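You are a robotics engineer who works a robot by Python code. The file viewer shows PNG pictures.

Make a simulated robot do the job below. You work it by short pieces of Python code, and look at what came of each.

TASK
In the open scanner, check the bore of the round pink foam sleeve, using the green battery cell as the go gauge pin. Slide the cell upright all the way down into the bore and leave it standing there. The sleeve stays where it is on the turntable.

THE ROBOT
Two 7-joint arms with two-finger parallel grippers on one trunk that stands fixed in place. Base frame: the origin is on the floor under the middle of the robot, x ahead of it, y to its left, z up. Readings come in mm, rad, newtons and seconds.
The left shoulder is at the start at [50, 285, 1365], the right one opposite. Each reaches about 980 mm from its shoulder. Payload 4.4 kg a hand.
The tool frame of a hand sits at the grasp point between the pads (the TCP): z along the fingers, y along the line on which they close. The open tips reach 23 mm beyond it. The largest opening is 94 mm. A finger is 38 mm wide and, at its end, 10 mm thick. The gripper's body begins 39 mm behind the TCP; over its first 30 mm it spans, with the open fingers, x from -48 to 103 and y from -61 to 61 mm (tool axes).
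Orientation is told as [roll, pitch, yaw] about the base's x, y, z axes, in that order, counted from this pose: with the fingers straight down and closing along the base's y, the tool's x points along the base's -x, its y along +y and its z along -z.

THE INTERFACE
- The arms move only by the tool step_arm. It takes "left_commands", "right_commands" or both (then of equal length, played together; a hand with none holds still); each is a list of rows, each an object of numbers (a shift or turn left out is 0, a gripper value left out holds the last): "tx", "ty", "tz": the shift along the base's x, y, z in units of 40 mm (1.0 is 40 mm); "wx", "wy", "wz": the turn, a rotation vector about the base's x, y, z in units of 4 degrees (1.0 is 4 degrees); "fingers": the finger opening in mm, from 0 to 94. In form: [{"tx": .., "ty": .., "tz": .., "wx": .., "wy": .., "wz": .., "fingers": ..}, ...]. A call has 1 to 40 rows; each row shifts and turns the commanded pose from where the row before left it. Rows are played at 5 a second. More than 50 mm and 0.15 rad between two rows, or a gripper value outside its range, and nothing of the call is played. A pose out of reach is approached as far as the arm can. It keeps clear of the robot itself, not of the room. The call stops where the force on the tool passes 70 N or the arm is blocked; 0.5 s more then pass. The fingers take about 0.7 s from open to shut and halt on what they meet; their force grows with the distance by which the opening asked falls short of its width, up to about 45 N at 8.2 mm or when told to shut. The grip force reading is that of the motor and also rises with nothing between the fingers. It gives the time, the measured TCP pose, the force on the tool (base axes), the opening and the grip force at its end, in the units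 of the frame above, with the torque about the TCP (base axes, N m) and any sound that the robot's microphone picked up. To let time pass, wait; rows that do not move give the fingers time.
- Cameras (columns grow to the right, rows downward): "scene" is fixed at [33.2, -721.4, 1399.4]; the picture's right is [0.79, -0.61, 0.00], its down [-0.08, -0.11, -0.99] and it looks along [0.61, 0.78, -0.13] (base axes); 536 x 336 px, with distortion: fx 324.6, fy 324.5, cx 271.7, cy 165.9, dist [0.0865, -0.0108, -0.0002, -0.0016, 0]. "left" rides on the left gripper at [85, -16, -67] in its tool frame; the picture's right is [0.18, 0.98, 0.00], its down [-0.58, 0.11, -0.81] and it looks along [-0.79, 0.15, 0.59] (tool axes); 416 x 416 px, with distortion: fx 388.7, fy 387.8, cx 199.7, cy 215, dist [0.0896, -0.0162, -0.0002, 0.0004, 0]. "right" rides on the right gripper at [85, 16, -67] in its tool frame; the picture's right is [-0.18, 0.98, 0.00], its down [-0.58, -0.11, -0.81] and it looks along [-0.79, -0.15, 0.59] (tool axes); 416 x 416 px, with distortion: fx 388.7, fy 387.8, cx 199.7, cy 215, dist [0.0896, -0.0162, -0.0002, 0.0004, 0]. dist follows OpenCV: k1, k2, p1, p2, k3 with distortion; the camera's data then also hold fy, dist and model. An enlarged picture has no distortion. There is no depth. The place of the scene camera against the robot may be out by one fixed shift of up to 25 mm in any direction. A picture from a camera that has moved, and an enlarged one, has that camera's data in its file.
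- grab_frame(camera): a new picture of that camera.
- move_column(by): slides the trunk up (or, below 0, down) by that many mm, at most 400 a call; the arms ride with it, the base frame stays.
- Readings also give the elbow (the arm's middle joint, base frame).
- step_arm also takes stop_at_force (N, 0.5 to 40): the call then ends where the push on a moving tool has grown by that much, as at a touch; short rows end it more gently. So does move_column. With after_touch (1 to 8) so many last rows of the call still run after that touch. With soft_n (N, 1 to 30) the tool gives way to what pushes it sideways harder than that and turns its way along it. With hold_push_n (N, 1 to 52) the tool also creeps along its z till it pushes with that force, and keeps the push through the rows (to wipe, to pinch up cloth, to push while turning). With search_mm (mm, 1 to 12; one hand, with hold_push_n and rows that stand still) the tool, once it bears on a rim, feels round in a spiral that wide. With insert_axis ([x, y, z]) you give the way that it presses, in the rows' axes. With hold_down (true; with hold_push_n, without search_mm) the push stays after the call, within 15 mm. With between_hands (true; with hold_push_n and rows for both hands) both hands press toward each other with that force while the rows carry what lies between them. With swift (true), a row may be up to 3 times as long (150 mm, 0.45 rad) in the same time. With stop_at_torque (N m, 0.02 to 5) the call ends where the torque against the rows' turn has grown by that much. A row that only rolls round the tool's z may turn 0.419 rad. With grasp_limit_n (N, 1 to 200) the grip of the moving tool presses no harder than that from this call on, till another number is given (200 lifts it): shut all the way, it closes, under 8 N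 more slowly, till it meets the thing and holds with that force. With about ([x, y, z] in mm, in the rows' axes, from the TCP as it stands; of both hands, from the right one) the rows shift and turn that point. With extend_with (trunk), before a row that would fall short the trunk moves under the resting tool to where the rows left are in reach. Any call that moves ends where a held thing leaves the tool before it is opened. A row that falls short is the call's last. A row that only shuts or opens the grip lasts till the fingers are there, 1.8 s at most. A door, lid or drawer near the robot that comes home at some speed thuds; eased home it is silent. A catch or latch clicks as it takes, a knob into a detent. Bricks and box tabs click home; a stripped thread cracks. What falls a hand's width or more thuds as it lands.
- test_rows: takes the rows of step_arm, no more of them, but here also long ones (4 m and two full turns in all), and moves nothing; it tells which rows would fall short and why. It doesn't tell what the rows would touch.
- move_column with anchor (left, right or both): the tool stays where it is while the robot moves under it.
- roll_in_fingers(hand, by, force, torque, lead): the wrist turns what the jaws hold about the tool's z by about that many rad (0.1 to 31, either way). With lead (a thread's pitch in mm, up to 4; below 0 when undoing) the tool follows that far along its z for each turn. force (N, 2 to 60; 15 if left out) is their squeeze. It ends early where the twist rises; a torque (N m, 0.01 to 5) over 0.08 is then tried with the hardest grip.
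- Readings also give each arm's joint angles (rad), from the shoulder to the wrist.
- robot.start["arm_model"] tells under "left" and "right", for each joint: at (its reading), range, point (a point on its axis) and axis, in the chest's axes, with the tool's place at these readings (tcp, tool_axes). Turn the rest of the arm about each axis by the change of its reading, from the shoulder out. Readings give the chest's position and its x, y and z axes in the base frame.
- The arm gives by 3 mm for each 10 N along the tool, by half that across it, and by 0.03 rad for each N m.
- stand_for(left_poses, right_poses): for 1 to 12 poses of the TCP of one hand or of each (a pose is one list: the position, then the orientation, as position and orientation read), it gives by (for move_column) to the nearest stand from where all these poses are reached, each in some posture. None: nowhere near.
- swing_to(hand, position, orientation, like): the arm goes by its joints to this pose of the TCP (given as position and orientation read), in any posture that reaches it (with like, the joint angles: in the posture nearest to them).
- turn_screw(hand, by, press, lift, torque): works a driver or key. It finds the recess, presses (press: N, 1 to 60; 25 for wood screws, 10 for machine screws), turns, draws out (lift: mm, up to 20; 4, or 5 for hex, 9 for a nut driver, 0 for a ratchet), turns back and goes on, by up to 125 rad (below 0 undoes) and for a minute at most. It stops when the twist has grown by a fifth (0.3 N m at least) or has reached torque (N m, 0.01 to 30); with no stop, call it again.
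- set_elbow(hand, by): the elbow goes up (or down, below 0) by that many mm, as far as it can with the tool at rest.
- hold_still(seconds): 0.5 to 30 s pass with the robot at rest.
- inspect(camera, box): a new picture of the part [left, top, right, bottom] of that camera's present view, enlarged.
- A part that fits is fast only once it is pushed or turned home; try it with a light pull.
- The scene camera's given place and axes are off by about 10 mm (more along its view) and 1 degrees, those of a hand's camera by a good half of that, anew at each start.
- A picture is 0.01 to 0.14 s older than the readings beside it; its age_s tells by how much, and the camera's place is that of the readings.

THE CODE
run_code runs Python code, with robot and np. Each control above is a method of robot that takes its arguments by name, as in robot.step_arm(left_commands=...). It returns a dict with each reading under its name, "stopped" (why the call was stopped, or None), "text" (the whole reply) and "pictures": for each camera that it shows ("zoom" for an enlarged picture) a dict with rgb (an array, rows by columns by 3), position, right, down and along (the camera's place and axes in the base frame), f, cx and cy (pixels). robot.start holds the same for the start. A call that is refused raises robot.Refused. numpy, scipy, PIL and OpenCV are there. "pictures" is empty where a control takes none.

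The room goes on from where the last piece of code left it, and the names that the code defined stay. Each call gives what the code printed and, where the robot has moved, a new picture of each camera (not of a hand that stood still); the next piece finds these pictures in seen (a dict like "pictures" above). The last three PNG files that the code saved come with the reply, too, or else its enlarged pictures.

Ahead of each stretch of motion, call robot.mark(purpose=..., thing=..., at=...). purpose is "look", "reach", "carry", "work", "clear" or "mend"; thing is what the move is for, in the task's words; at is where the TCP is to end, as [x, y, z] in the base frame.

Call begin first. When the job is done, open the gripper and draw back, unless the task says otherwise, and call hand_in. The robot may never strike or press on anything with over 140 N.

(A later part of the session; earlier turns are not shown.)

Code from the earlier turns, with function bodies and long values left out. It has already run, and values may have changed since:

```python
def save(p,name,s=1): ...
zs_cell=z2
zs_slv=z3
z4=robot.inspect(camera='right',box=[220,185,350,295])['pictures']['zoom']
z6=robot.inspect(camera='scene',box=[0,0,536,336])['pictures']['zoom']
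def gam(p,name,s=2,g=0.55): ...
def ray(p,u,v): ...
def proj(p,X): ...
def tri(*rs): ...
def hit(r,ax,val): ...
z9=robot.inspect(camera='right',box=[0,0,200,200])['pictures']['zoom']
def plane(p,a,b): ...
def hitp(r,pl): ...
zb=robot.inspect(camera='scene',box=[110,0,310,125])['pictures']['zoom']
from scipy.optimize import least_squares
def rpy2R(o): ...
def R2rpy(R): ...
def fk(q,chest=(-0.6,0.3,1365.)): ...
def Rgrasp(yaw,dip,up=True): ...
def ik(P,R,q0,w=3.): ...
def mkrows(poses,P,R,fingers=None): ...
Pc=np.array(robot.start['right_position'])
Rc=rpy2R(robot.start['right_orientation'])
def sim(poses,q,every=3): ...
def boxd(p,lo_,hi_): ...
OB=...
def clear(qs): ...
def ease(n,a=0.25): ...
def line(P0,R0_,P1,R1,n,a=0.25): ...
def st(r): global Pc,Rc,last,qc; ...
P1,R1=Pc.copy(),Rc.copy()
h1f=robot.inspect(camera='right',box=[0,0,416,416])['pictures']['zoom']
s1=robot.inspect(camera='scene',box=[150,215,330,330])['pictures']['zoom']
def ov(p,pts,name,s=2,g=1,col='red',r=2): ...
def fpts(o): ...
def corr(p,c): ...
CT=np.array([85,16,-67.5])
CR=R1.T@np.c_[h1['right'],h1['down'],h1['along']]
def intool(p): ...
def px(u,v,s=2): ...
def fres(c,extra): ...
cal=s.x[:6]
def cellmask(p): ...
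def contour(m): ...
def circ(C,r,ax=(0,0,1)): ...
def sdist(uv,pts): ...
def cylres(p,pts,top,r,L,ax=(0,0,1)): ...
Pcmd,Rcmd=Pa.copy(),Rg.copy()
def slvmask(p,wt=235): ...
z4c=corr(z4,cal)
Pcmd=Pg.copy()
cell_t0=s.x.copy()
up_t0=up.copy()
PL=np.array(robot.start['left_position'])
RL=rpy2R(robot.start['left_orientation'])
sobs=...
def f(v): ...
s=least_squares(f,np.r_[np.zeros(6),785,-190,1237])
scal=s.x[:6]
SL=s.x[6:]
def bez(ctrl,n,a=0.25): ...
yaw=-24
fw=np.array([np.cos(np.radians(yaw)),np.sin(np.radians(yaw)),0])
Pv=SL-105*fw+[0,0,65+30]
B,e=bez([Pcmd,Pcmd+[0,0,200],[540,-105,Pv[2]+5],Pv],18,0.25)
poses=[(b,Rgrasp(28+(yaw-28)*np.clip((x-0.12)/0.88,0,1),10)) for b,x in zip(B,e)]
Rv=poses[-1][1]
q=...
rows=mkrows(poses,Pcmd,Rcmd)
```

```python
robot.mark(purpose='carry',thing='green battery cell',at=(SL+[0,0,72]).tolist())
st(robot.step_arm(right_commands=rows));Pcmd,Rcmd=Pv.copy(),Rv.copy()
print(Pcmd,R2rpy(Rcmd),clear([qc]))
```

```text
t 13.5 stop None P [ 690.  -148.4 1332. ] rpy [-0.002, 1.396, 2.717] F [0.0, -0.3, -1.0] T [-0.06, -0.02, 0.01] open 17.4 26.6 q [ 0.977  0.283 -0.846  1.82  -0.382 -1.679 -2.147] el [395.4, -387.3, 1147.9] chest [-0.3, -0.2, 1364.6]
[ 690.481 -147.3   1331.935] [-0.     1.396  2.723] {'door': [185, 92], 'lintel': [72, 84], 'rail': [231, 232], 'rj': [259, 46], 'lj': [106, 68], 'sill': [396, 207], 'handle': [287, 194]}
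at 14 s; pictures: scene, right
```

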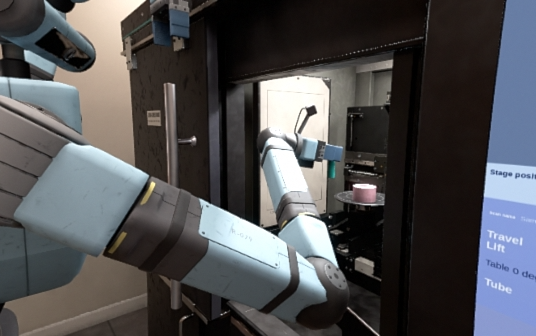

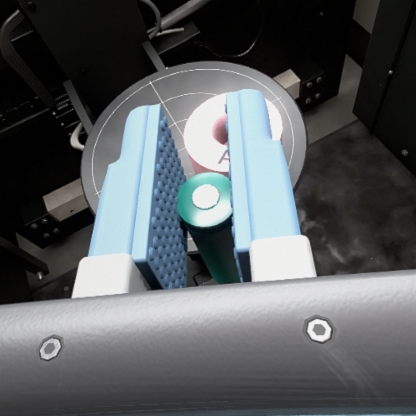

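```python
S5=dict(seen);P5,R5=Pc.copy(),Rc.copy()
h5=robot.inspect(camera='right',box=[175,75,295,195])['pictures']['zoom']
h5c=robot.inspect(camera='right',box=[110,130,270,290])['pictures']['zoom']
h5f=robot.inspect(camera='right',box=[70,40,320,290])['pictures']['zoom']
s5=robot.inspect(camera='scene',box=[290,140,400,210])['pictures']['zoom']
save(h5,'a.png',2);save(h5c,'b.png',2);save(s5,'c.png',2)
print(Rc.T@(h5['position']-Pc),Rcmd.T@(h5['position']-Pcmd))
```

```text
[ 85.632  14.605 -66.002] [ 85.7    15.651 -66.036]
at 14 s; pictures: a.png, b.png, c.png
```

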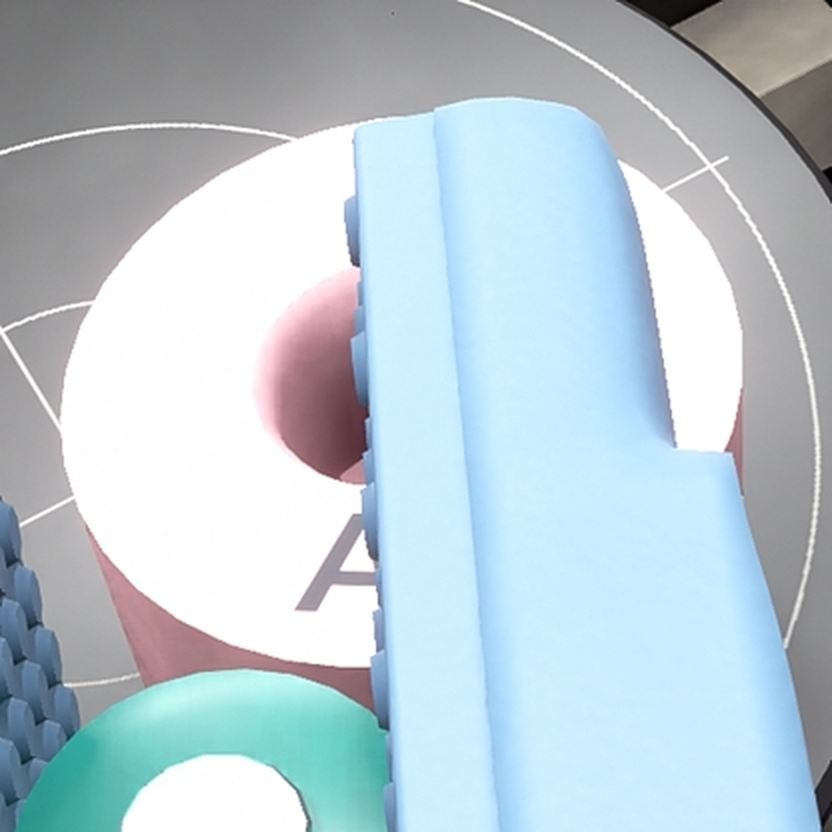

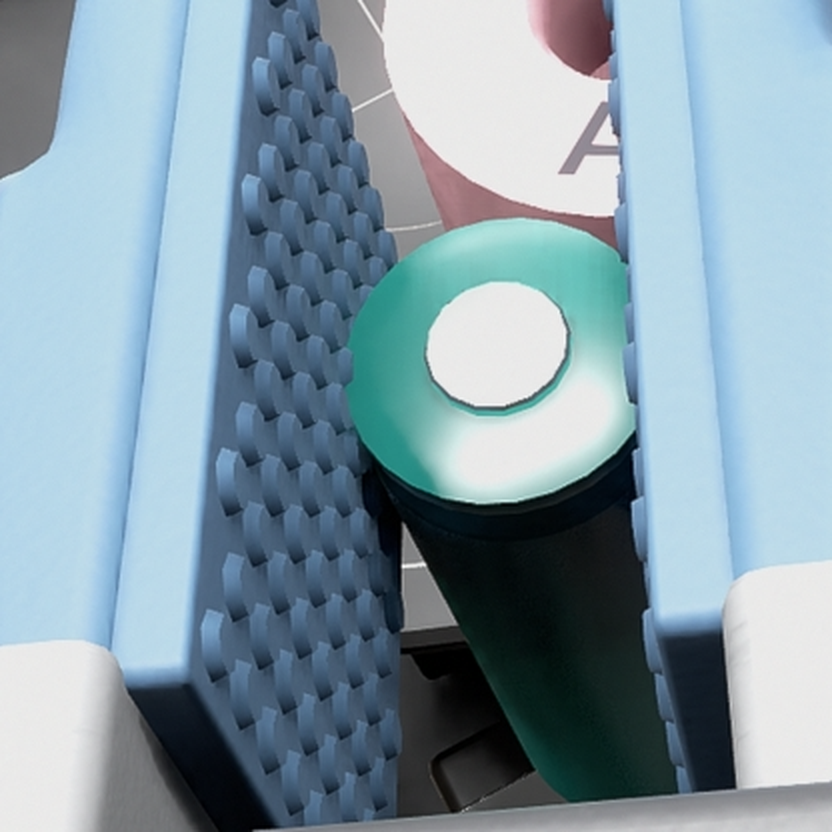

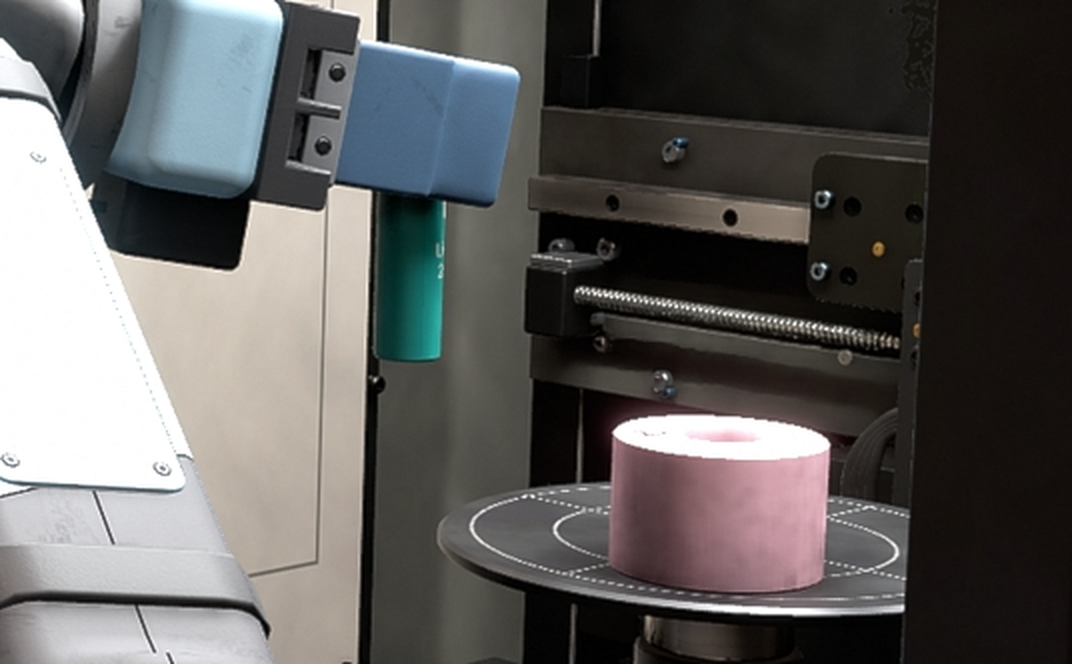

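```python
def PX(l): return np.array([px(*a) for a in l])
rim5=PX([(350,123),(292,139),(220,174),(150,228),(94,301),(68,370),(61,430),(73,500),(110,567),(180,628),(270,660),(360,667),(625,163),(665,192),(710,246),(740,320),(742,385),(728,445)])
bore5=PX([(355,266),(310,283),(275,320),(256,365),(257,410),(280,451),(320,477),(358,484)])
h5k=corr(h5,cal)
def fit_sl(z):
    return least_squares(lambda v:np.r_[sdist(proj(h5k,circ([v[0],v[1],z],v[2])),rim5),sdist(proj(h5k,circ([v[3],v[4],z],v[5])),bore5)],[786,-190,30,786,-190,11])
for z in (1232,1237,1242): s=fit_sl(z);print(z,s.x,np.std(s.fun))
# scene: cell and sleeve
cell_t=cell_t0[:3]+[0,0,-0.15]
T5=h5['position']-Rcmd@CT
ctop=T5+Rcmd@cell_t;print('tcp',T5,'cell top',ctop)
m=cellmask(s5);ys=np.where(m.any(1))[0];print(ys.min(),ys.max(),[(y,np.where(m[y])[0][[0,-1]].tolist()) for y in range(ys.min()+4,ys.max(),12)])
cs5=PX([(380,215),(380,280),(380,350),(445,215),(443,280),(441,350),(410,361)])
ss5=PX([(612,440),(611,500),(610,560),(830,450),(827,510),(824,570),(720,592),(660,586),(790,588)])
st5=PX([(612,434),(650,419),(715,415),(790,422),(830,441),(790,457),(730,459),(650,452)])
def f(v):
    c=scal+np.r_[0,0,0,v[0],v[1],0];sk=corr(s5,c);C=v[2:5]
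    return np.r_[cylres(sk,cs5,ctop,9.15,64.2)-.5,cylres(sk,ss5,C,v[5],v[6])-.5,sdist(proj(sk,circ(C,v[5])),st5),sdist(proj(h5k,circ(C,v[5])),rim5),sdist(proj(h5k,circ(C,v[7])),bore5)]
s=least_squares(f,[0,0,786,-190,1237,30,38,11]);print(s.x,s.fun.round(1))
SLf=s.x.copy();scal2=scal+np.r_[0,0,0,s.x[0],s.x[1],0]
C=s.x[2:5]
ov(h5k,np.r_[circ(C,s.x[5]),circ(C,s.x[7]),circ(C-[0,0,25],s.x[7]),circ(C-[0,0,38],s.x[7])][::2],'a.png',r=1.5,col='blue')
hb=robot.inspect(camera='right',box=[190,97,260,167])['pictures']['zoom'];save(hb,'b.png',2)
```

```text
1232 [ 786.547 -194.163   31.164  787.46  -194.735   13.078] 0.8623116386031536
1237 [ 782.777 -192.766   30.373  783.666 -193.324   12.746] 0.8623116384209659
1242 [ 779.006 -191.369   29.581  779.872 -191.912   12.413] 0.8623116384018893
tcp [ 692.051 -147.617 1332.37 ] cell top [ 694.018 -148.563 1331.061]
100 180 [(104, [215, 221]), (116, [191, 222]), (128, [190, 222]), (140, [190, 221]), (152, [189, 221]), (164, [189, 221]), (176, [189, 220])]
[   0.004   -0.002  779.884 -191.69  1241.26    29.728   38.917   12.315] [-0.8 -1.5 -2.2  0.  -0.2 -0.4 -1.2  1.4  1.   0.5  0.5  0.2 -0.1  0.2
  0.7 -0.9  1.7  0.7  2.   2.2  0.5  1.5  1.9  2.6 -0.9 -0.7 -1.2 -1.5
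 -1.7 -2.1 -1.3  0.2  1.9  3.4  1.8 -0.1 -0.9 -0.6 -0.7  0.   0.   0.4
  2.6  4.3  2.   0.  -1.  -1.4 -1.9 -3.4]
at 14 s; pictures: a.png, b.png
```

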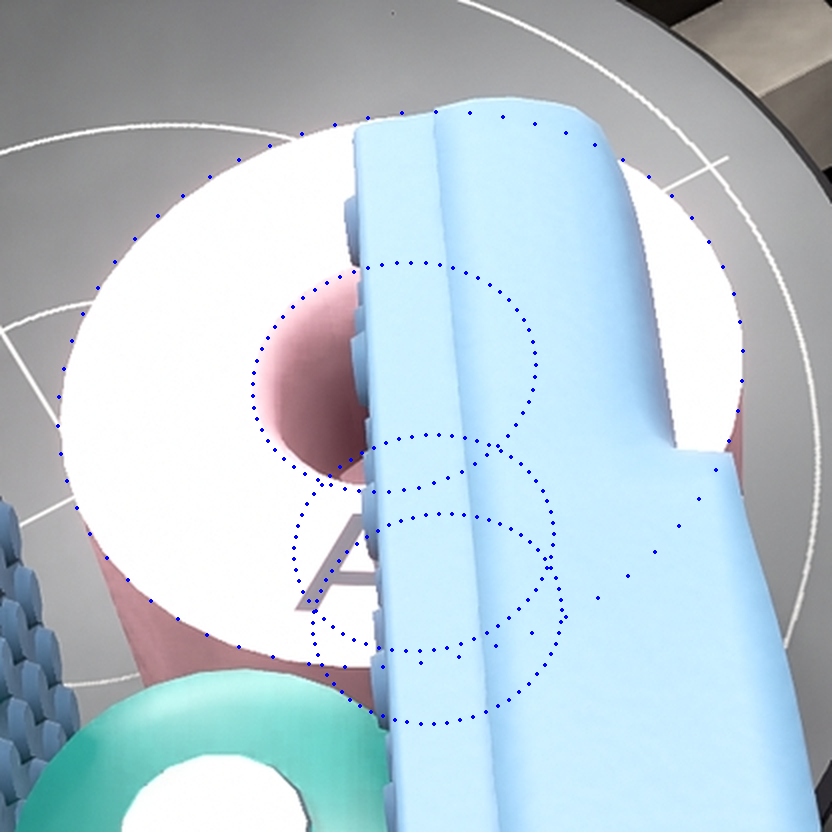

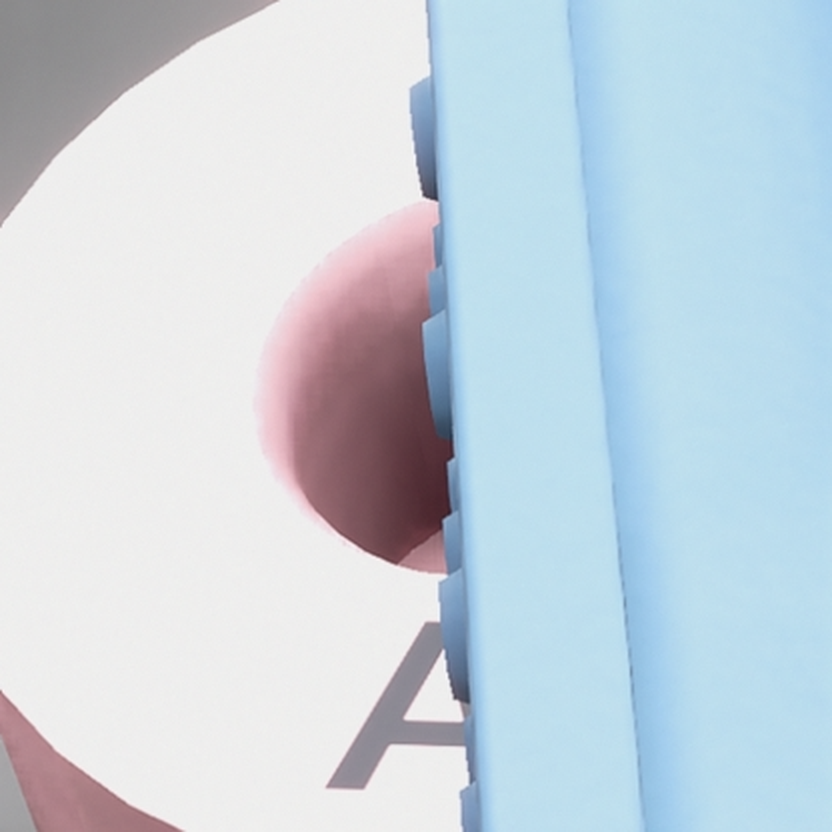

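```python
d=np.r_[C[:2]-ctop[:2],C[2]+6-(ctop[2]-64.2)];Ph=Pcmd+d;print(d,Ph)
B,e=bez([Pcmd,Pcmd+np.r_[d[:2]*0.85,0],Ph],7,0.35)
poses=[(b,Rcmd) for b in B]
print(clear([ik(Ph,Rcmd,qc)[0]]))
robot.mark(purpose='carry',thing='green battery cell',at=Ph.tolist())
st(robot.step_arm(right_commands=mkrows(poses,Pcmd,Rcmd)));Pcmd=Ph.copy()
h6=robot.inspect(camera='right',box=[130,150,310,330])['pictures']['zoom']
s6=robot.inspect(camera='scene',box=[322,150,410,206])['pictures']['zoom']
save(h6,'a.png',2);save(s6,'b.png',2)
print(Rc.T@(h6['position']-Pc),Rcmd.T@(h6['position']-Pcmd))
```

```text
[ 85.866 -43.127 -19.601] [ 776.347 -190.428 1312.334]
{'door': [281, 183], 'lintel': [154, 119], 'rail': [302, 280], 'rj': [253, 36], 'lj': [194, 124], 'sill': [376, 218], 'handle': [382, 286]}
t 15.2 stop None P [ 775.9 -190.2 1312.5] rpy [-0.009, 1.396, 2.714] F [-0.6, 0.5, -0.5] T [0.01, 0.02, 0.01] open 17.4 27.0 q [ 1.011  0.311 -0.813  1.592 -0.333 -1.45  -2.1  ] el [402.0, -399.6, 1161.8] chest [-0.4, -0.3, 1364.6]
[ 86.221  16.15  -65.657] [ 86.29   16.282 -66.15 ]
at 15 s; pictures: scene, right, a.png, b.png
```

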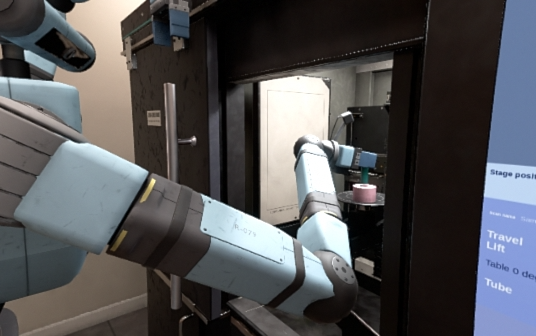

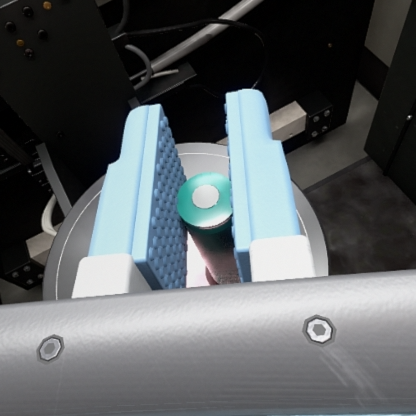

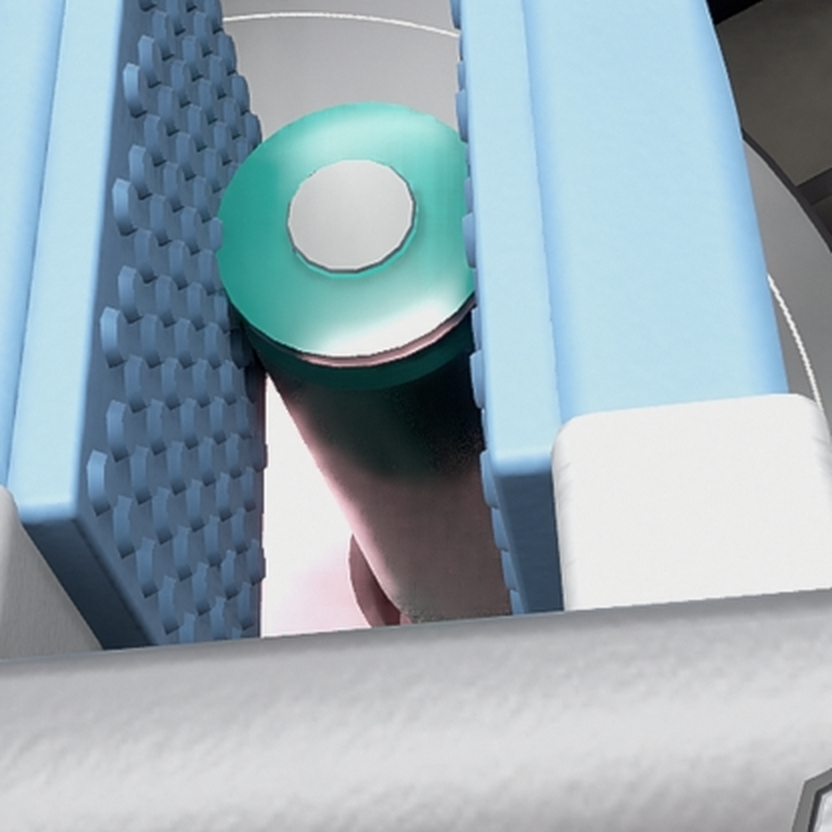

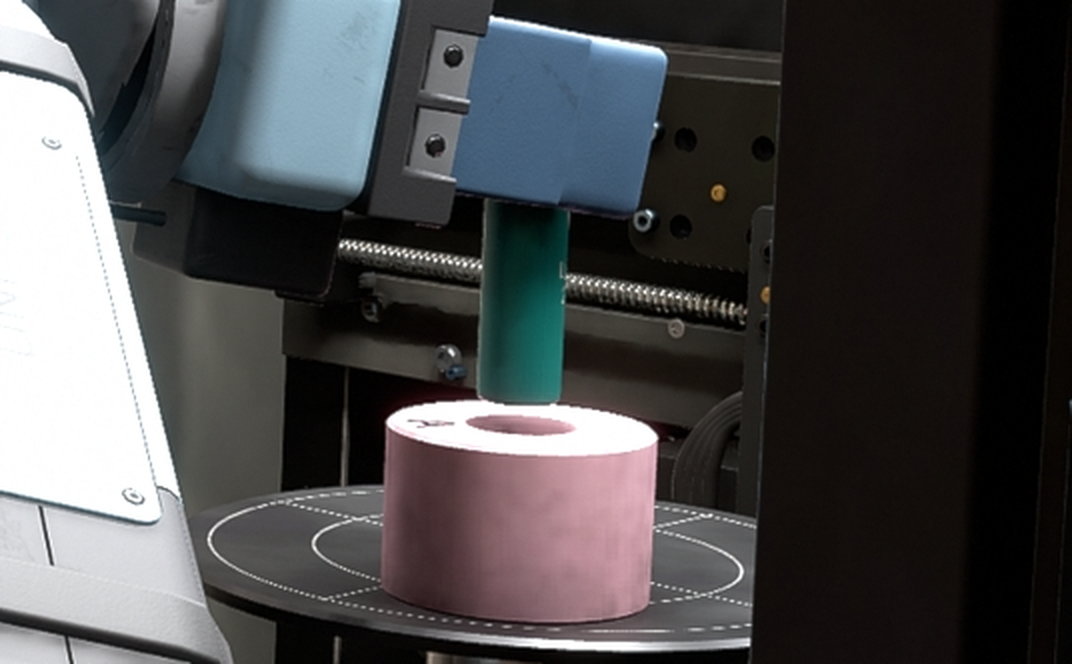

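```python
S6=dict(seen)
h6k=corr(h6,cal)
R6=np.c_[h6['right'],h6['down'],h6['along']]@np.linalg.inv(CR)
T6=h6['position']-R6@CT;ct6=T6+R6@cell_t;ax6=R6@up_t0;cb6=ct6-64.5*ax6;print(ct6,ax6,cb6,C)
hz=robot.inspect(camera='right',box=[180,235,250,305])['pictures']['zoom']
ov(corr(hz,cal),np.r_[circ(C,12.3)[::2],circ(C-[0,0,2],10.3)[::4],circ(cb6,9.15,ax6)],'a.png',r=1.5,col='blue')
h6f=robot.inspect(camera='right',box=[35,70,335,370])['pictures']['zoom']
# turntable ring from previous view
ring5=PX([(470,2),(560,37),(640,90),(710,164),(770,262),(805,360),(818,460),(810,560),(787,645)])
save(h5f,'b.png',2);save(h6f,'c.png',2)
```

```text
[ 779.716 -192.288 1312.128] [-0.001 -0.     1.   ] [ 779.788 -192.278 1247.629] [ 779.884 -191.69  1241.26 ]
at 15 s; pictures: a.png, b.png, c.png
```

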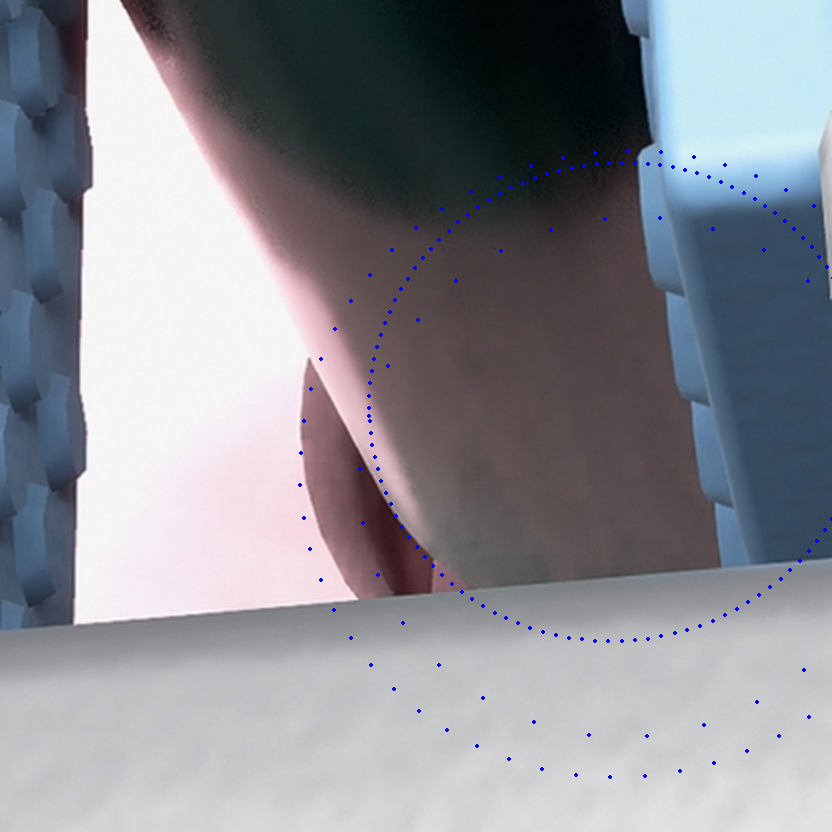

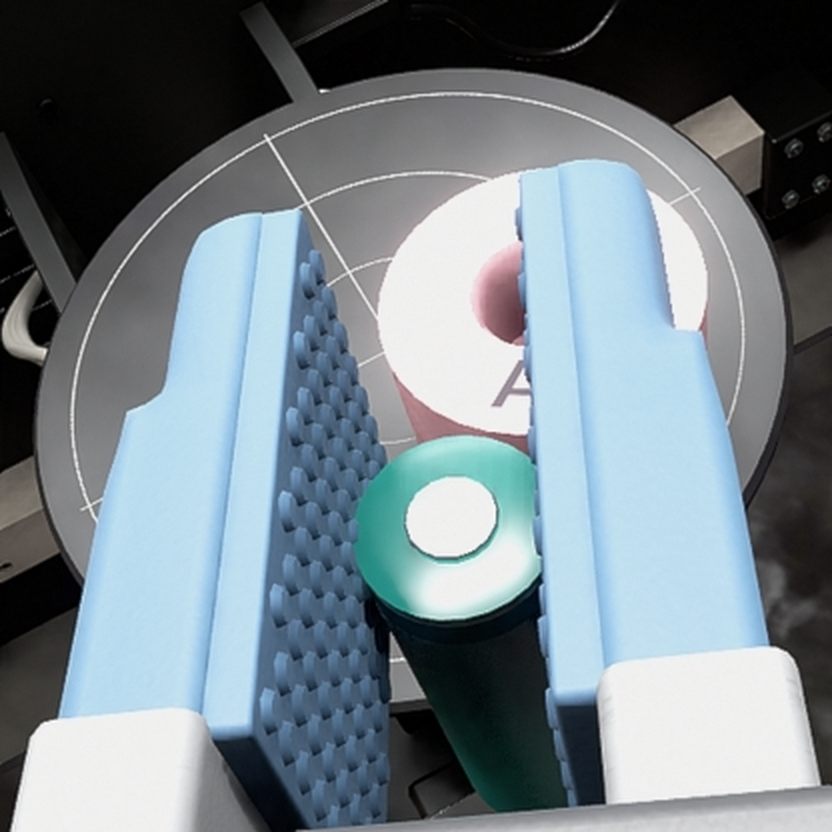

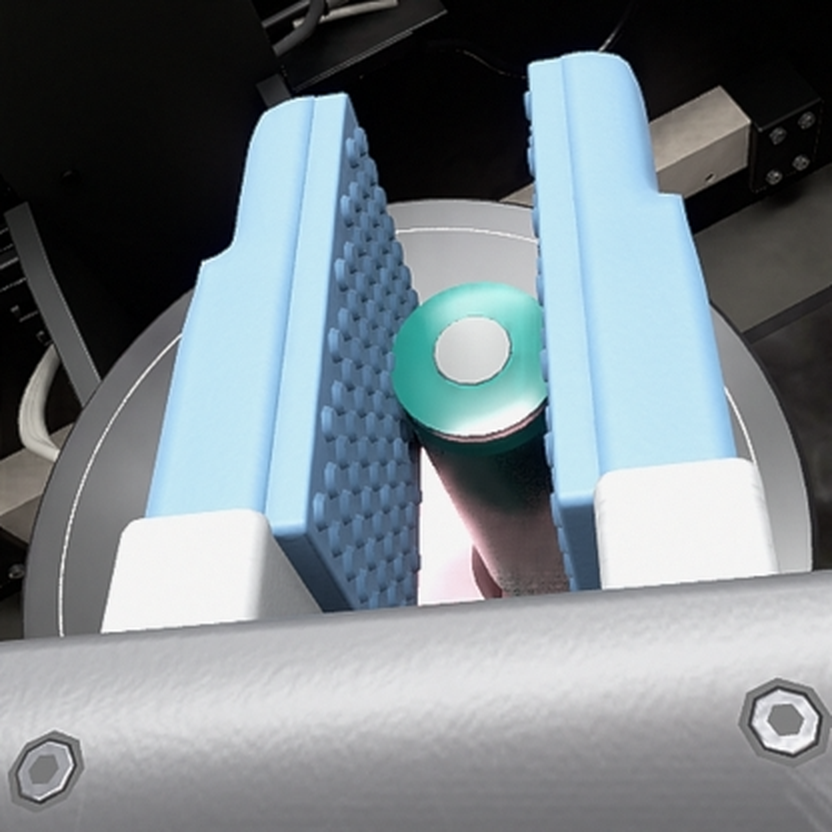

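```python
from scipy.ndimage import map_coordinates, gaussian_filter
def snap(p,uv,ctr,kind,w=5,thr=20):
    g=gaussian_filter(p['rgb'].astype(float)[...,1],0.7);out=[]
    t=np.arange(-w,w+.01,.1)
    for q in uv:
        n=(q-ctr)/np.linalg.norm(q-ctr);S=q+np.outer(t,n)
        if S.min()<1 or S[:,0].max()>g.shape[1]-2 or S[:,1].max()>g.shape[0]-2: continue
        v=map_coordinates(g,S[:,::-1].T,order=3)
        sc=v-np.median(v) if kind=='ridge' else np.abs(np.gradient(v))*10
        k=np.argmax(sc)
        if sc[k]>thr and 0<k<len(t)-1: out.append(S[k])
    return np.array(out)
r5=snap(h5f,PX([(95,503),(75,440),(73,385),(85,320),(115,260),(160,205),(210,167),(300,127),(370,102),(440,94),(520,100),(590,121),(650,163),(715,250),(740,320),(744,370),(733,415)]),np.array([205,190]),'ridge',4)
r6=snap(h6f,PX([(61,620),(62,560),(76,490),(105,425),(140,377),(172,343),(410,230),(445,228),(490,231),(528,239),(735,400),(745,425),(756,452)]),np.array([207,290]),'ridge',4)
a6=snap(hz,PX([(308,365),(305,380),(303,395),(302,412),(301,430),(302,450),(305,475),(311,500),(318,525),(328,550),(338,570),(352,591)]),np.array([310,215]),'edge',4)
print(len(r5),len(r6),len(a6))
zt=C[2]-38.5
cs_=[]
for p,r in ((h5f,r5),(h6f,r6)):
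    s=least_squares(lambda v:sdist(proj(corr(p,cal),circ([v[0],v[1],zt],v[2])),r),[780,-170,68]);print('ring',s.x,np.std(s.fun));cs_.append(s.x)
print('bore via ring',C[:2]+cs_[1][:2]-cs_[0][:2],'cell foot',cb6)
hzk=corr(hz,cal)
for rr in (11.5,12,12.3):
    s=least_squares(lambda v:sdist(proj(hzk,circ([v[0],v[1],C[2]],rr)),a6),C[:2]);print(rr,s.x,np.std(s.fun))
    vd=np.array([747,530.]);vd/=np.linalg.norm(vd);lat=np.array([vd[1],-vd[0]])
    s=least_squares(lambda v:sdist(proj(hzk,circ(np.r_[cb6[:2]+0.45*lat+v[0]*vd,C[2]],rr)),a6),[0.]);print('  along view',s.x,np.std(s.fun))
s6b=robot.inspect(camera='scene',box=[344,172,388,200])['pictures']['zoom'];save(s6b,'a.png',2)
```

```text
14 12 12
ring [ 814.526 -169.541   73.88 ] 0.08930344075625829
ring [ 815.824 -170.345   73.94 ] 0.10661881639304362
bore via ring [ 781.182 -192.495] cell foot [ 779.788 -192.278 1247.629]
11.5 [ 781.791 -191.748] 0.3016680297069531
  along view [1.758] 1.1682082265794067
12 [ 781.647 -192.244] 0.14824190009853525
  along view [1.146] 2.316379457278509
12.3 [ 781.566 -192.543] 0.11177121431897788
  along view [0.782] 2.978932965751998
at 15 s; pictures: a.png
```

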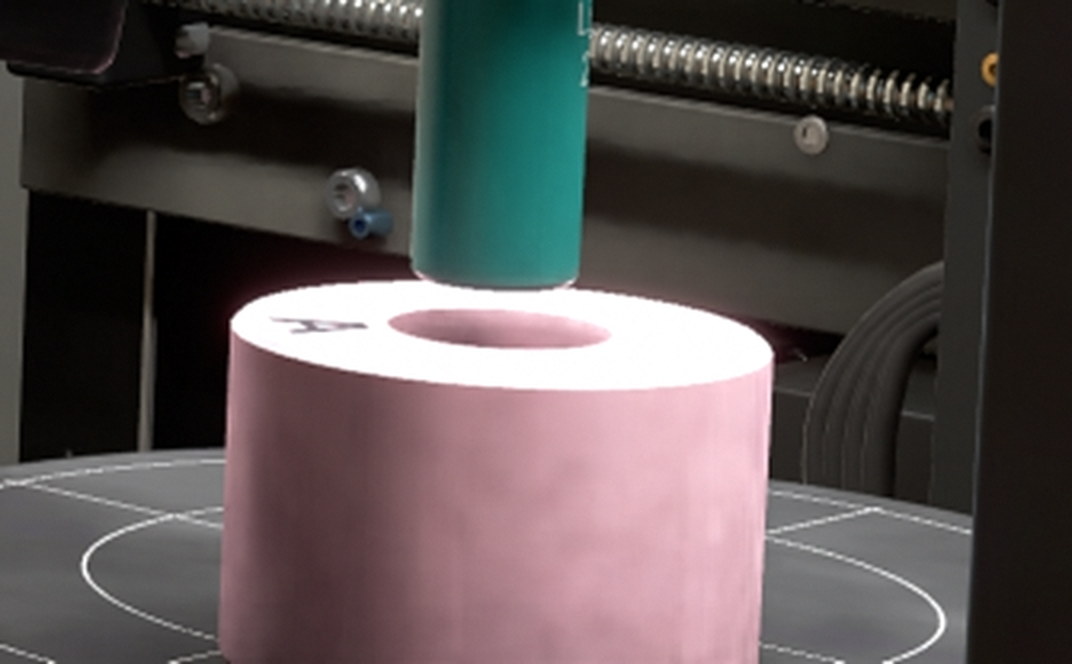

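```python
f5=PX([(339,479),(350,468),(362,458)]);f6=PX([(433,565),(432,590)])
C6=np.array([781.4,-192.4,C[2]])
s=least_squares(lambda v:np.r_[sdist(proj(h5k,circ(C-[0,0,v[0]],v[1])),f5),sdist(proj(hzk,circ(C6-[0,0,v[0]],v[1])),f6)],[27,10]);print('depth,r',s.x,s.fun)
depth=float(np.clip(s.x[0],20,36))
fast=6.4+depth-5
dz=[1.5,2,2,2,2]+[3]*int((fast-9.5)//3);dz+=[1.5]+[1.0]*12
rows=[{'tz':-z/40} for z in dz]
rows[0].update(tx=0.9/40,ty=-0.1/40);rows[1].update(tx=0.4/40)
robot.mark(purpose='work',thing='green battery cell into the bore of the pink foam sleeve',at=(Pcmd+[1.3,-0.1,-6.4-depth]).tolist())
st(robot.step_arm(right_commands=rows,stop_at_force=3.5));print(sum(dz),last['text'])
h7=robot.inspect(camera='right',box=[130,150,310,330])['pictures']['zoom']
s7=robot.inspect(camera='scene',box=[322,150,410,206])['pictures']['zoom']
save(h7,'a.png',2);save(s7,'b.png',2);print(h7['position']-h6['position'])
```

```text
depth,r [23.612 10.666] [-0.655 -0.138  0.66   0.214 -0.151]
t 19.6 stop stopped in row 20 (right hand): the force on the tool changed by as much as was asked; the commanded pose now lies on the row's line, as far along as the tool got P [ 777.7 -189.4 1281.8] rpy [-0.006, 1.399, 2.716] F [1.2, -0.5, 1.4] T [-0.02, -0.03, 0.01] open 17.4 26.4 q [ 0.97   0.316 -0.833  1.58  -0.363 -1.421 -2.058] el [391.9, -404.3, 1147.9] chest [-0.6, -0.3, 1364.6]
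38.0 t: 19.6
left_position: [351.7, 49.3, 1616.4]
left_orientation: [-0.002, -0.001, 0.0]
left_contact_force: [0.4, -0.2, 0.9]
left_torque: [0.01, 0.01, -0.01]
left_opening: 94.0
left_finger_force: 0.0
left_joint angles: [2.84, 0.346, -1.974, 1.733, 2.73, -1.604, 1.141]
left_elbow: [176.9, 408.2, 1746.7]
right_position: [777.7, -189.4, 1281.8]
right_orientation: [-0.006, 1.399, 2.716]
right_contact_force: [1.2, -0.5, 1.4]
right_torque: [-0.02, -0.03, 0.01]
right_opening: 17.4
right_finger_force: 26.4
right_joint angles: [0.97, 0.316, -0.833, 1.58, -0.363, -1.421, -2.058]
right_elbow: [391.9, -404.3, 1147.9]
right joints allow a turn about the tool's z of: [2.793, -2.094]
trunk travel left (down, up): [-444.0, 120.0]
chest position: [-0.6, -0.3, 1364.6]
chest axes: [[1.0, 0.0, 0.0001], [0.0, 1.0, 0.0], [-0.0001, 0.0, 1.0]]
stopped in row 20 (right hand): the force on the tool changed by as much as was asked; the commanded pose now lies on the row's line, as far along as the tool got
[  0.5   1.4 -30.2]
at 20 s; pictures: scene, right, a.png, b.png
```

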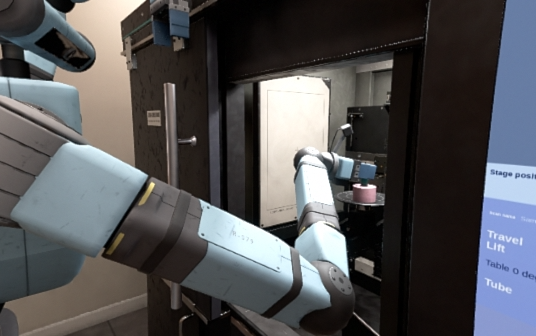

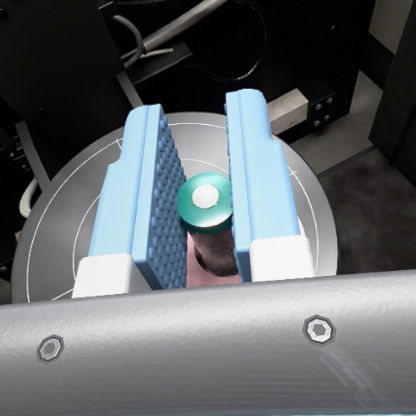

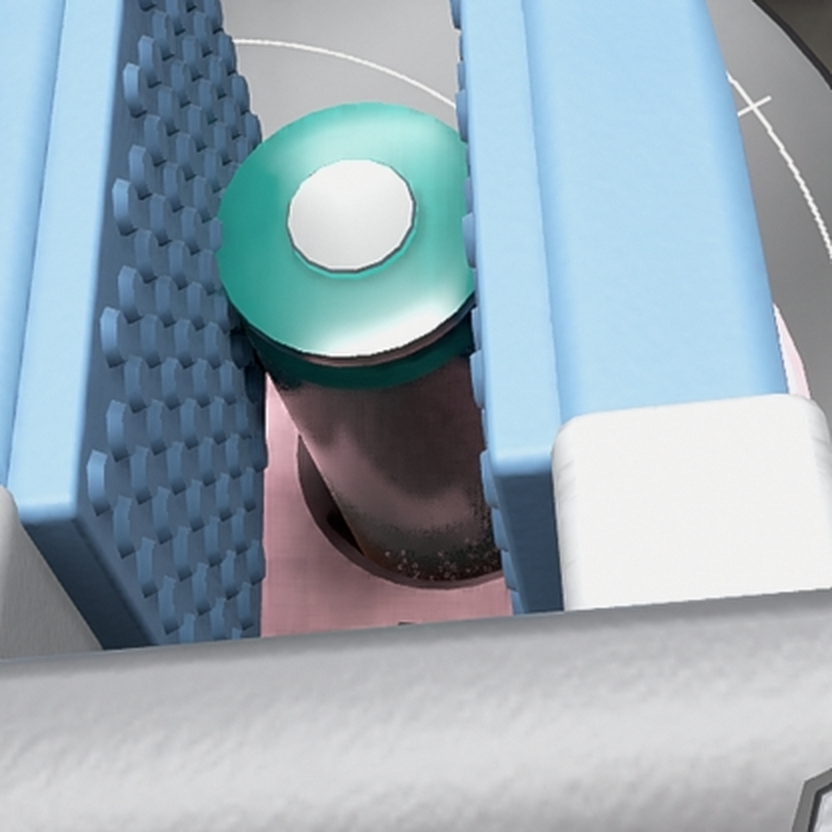

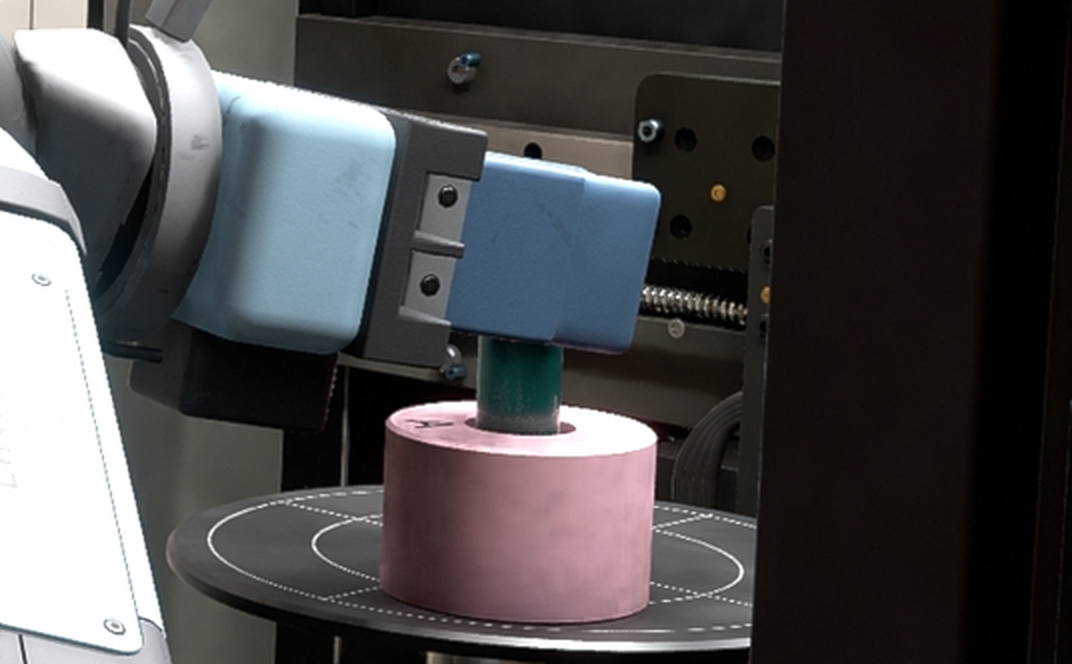

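```python
Pcmd=Pc.copy();Pe=Pcmd-135*fw+[0,0,35]
poses=line(Pcmd,Rcmd,Pe,Rcmd,8,0.35)
q=qc.copy();qs=[]
for p,r in poses[1::2]: q,_=ik(p,r,q);qs.append(q)
c=clear(qs);print(c)
assert min(min(v) for v in c.values())>25
robot.mark(purpose='clear',thing='green battery cell',at=Pe.tolist())
st(robot.step_arm(right_commands=[{'fingers':44}]+mkrows(poses,Pcmd,Rcmd,44)))
h8=robot.inspect(camera='right',box=[140,0,300,160])['pictures']['zoom']
s8=robot.inspect(camera='scene',box=[322,150,410,206])['pictures']['zoom']
save(h8,'a.png',2);save(s8,'b.png',2)
```

```text
{'door': [146, 60], 'lintel': [67, 100], 'rail': [227, 241], 'rj': [255, 43], 'lj': [78, 54], 'sill': [351, 195], 'handle': [248, 160]}
t 22.1 stop None P [ 654.  -136.9 1316.3] rpy [-0.006, 1.399, 2.716] F [-0.5, 0.8, -0.3] T [-0.01, -0.01, -0.02] open 44.5 0.0 q [ 0.934  0.284 -0.885  1.913 -0.422 -1.751 -2.135] el [383.6, -388.2, 1131.8] chest [-0.5, -0.3, 1364.6]
at 22 s; pictures: scene, right, a.png, b.png
```

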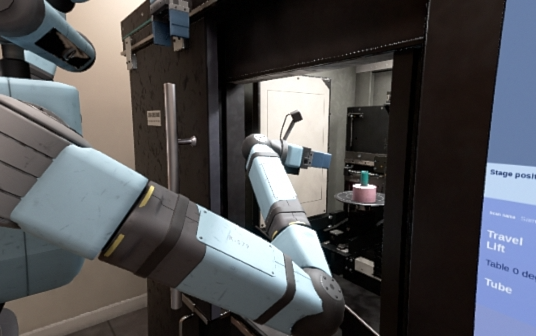

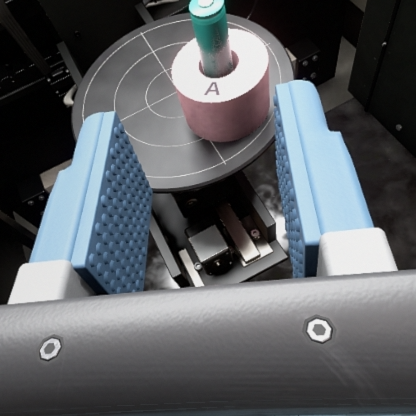

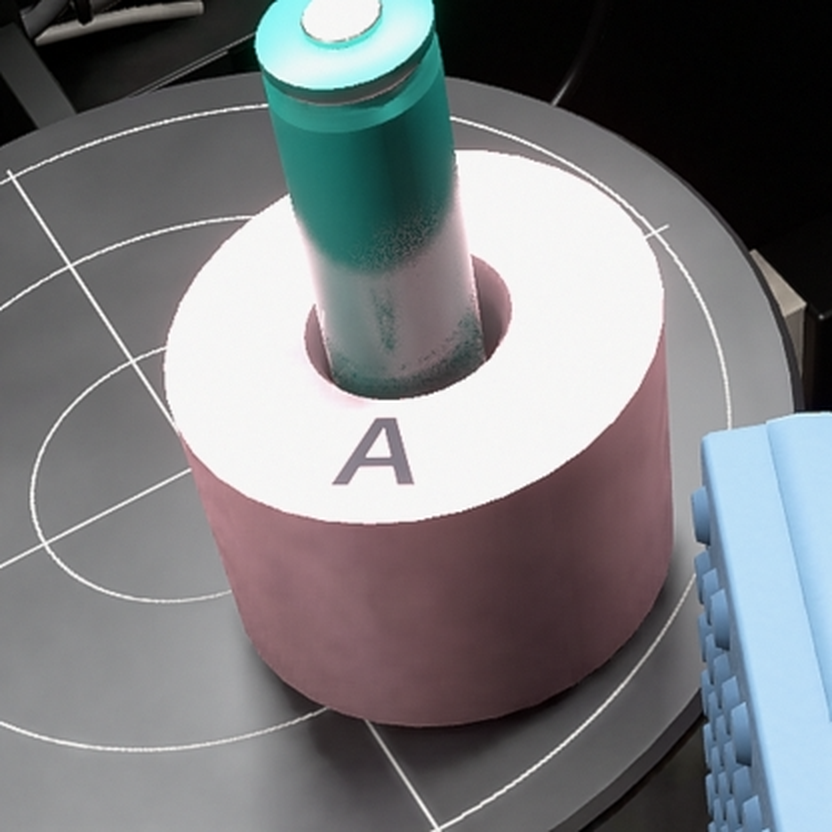

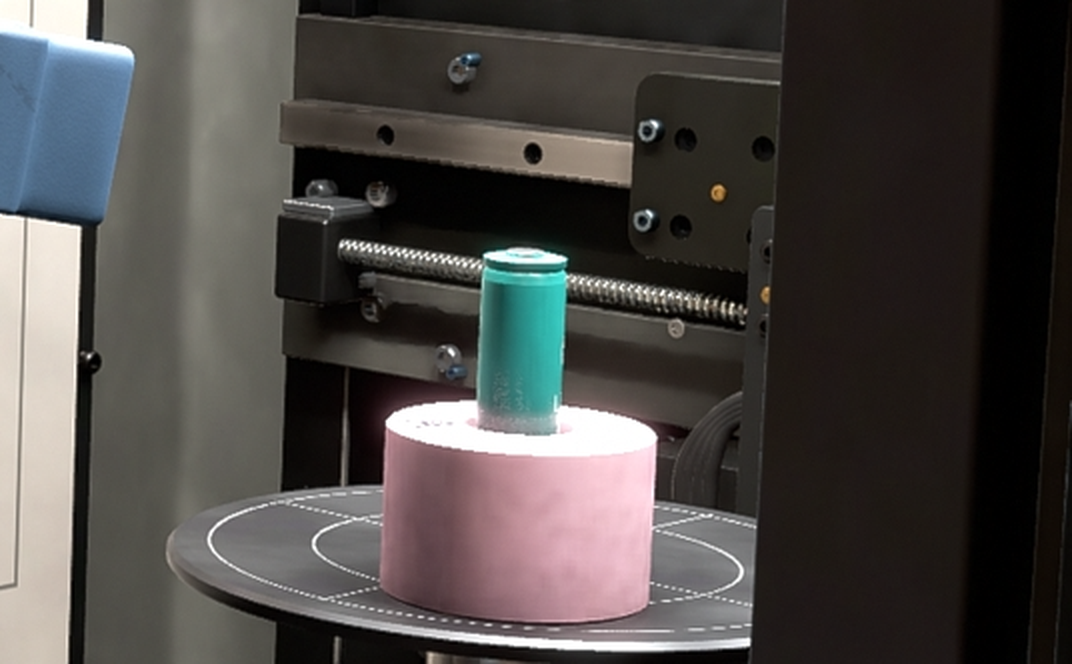

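Request:
hand_in()

```text
Handed in.
```

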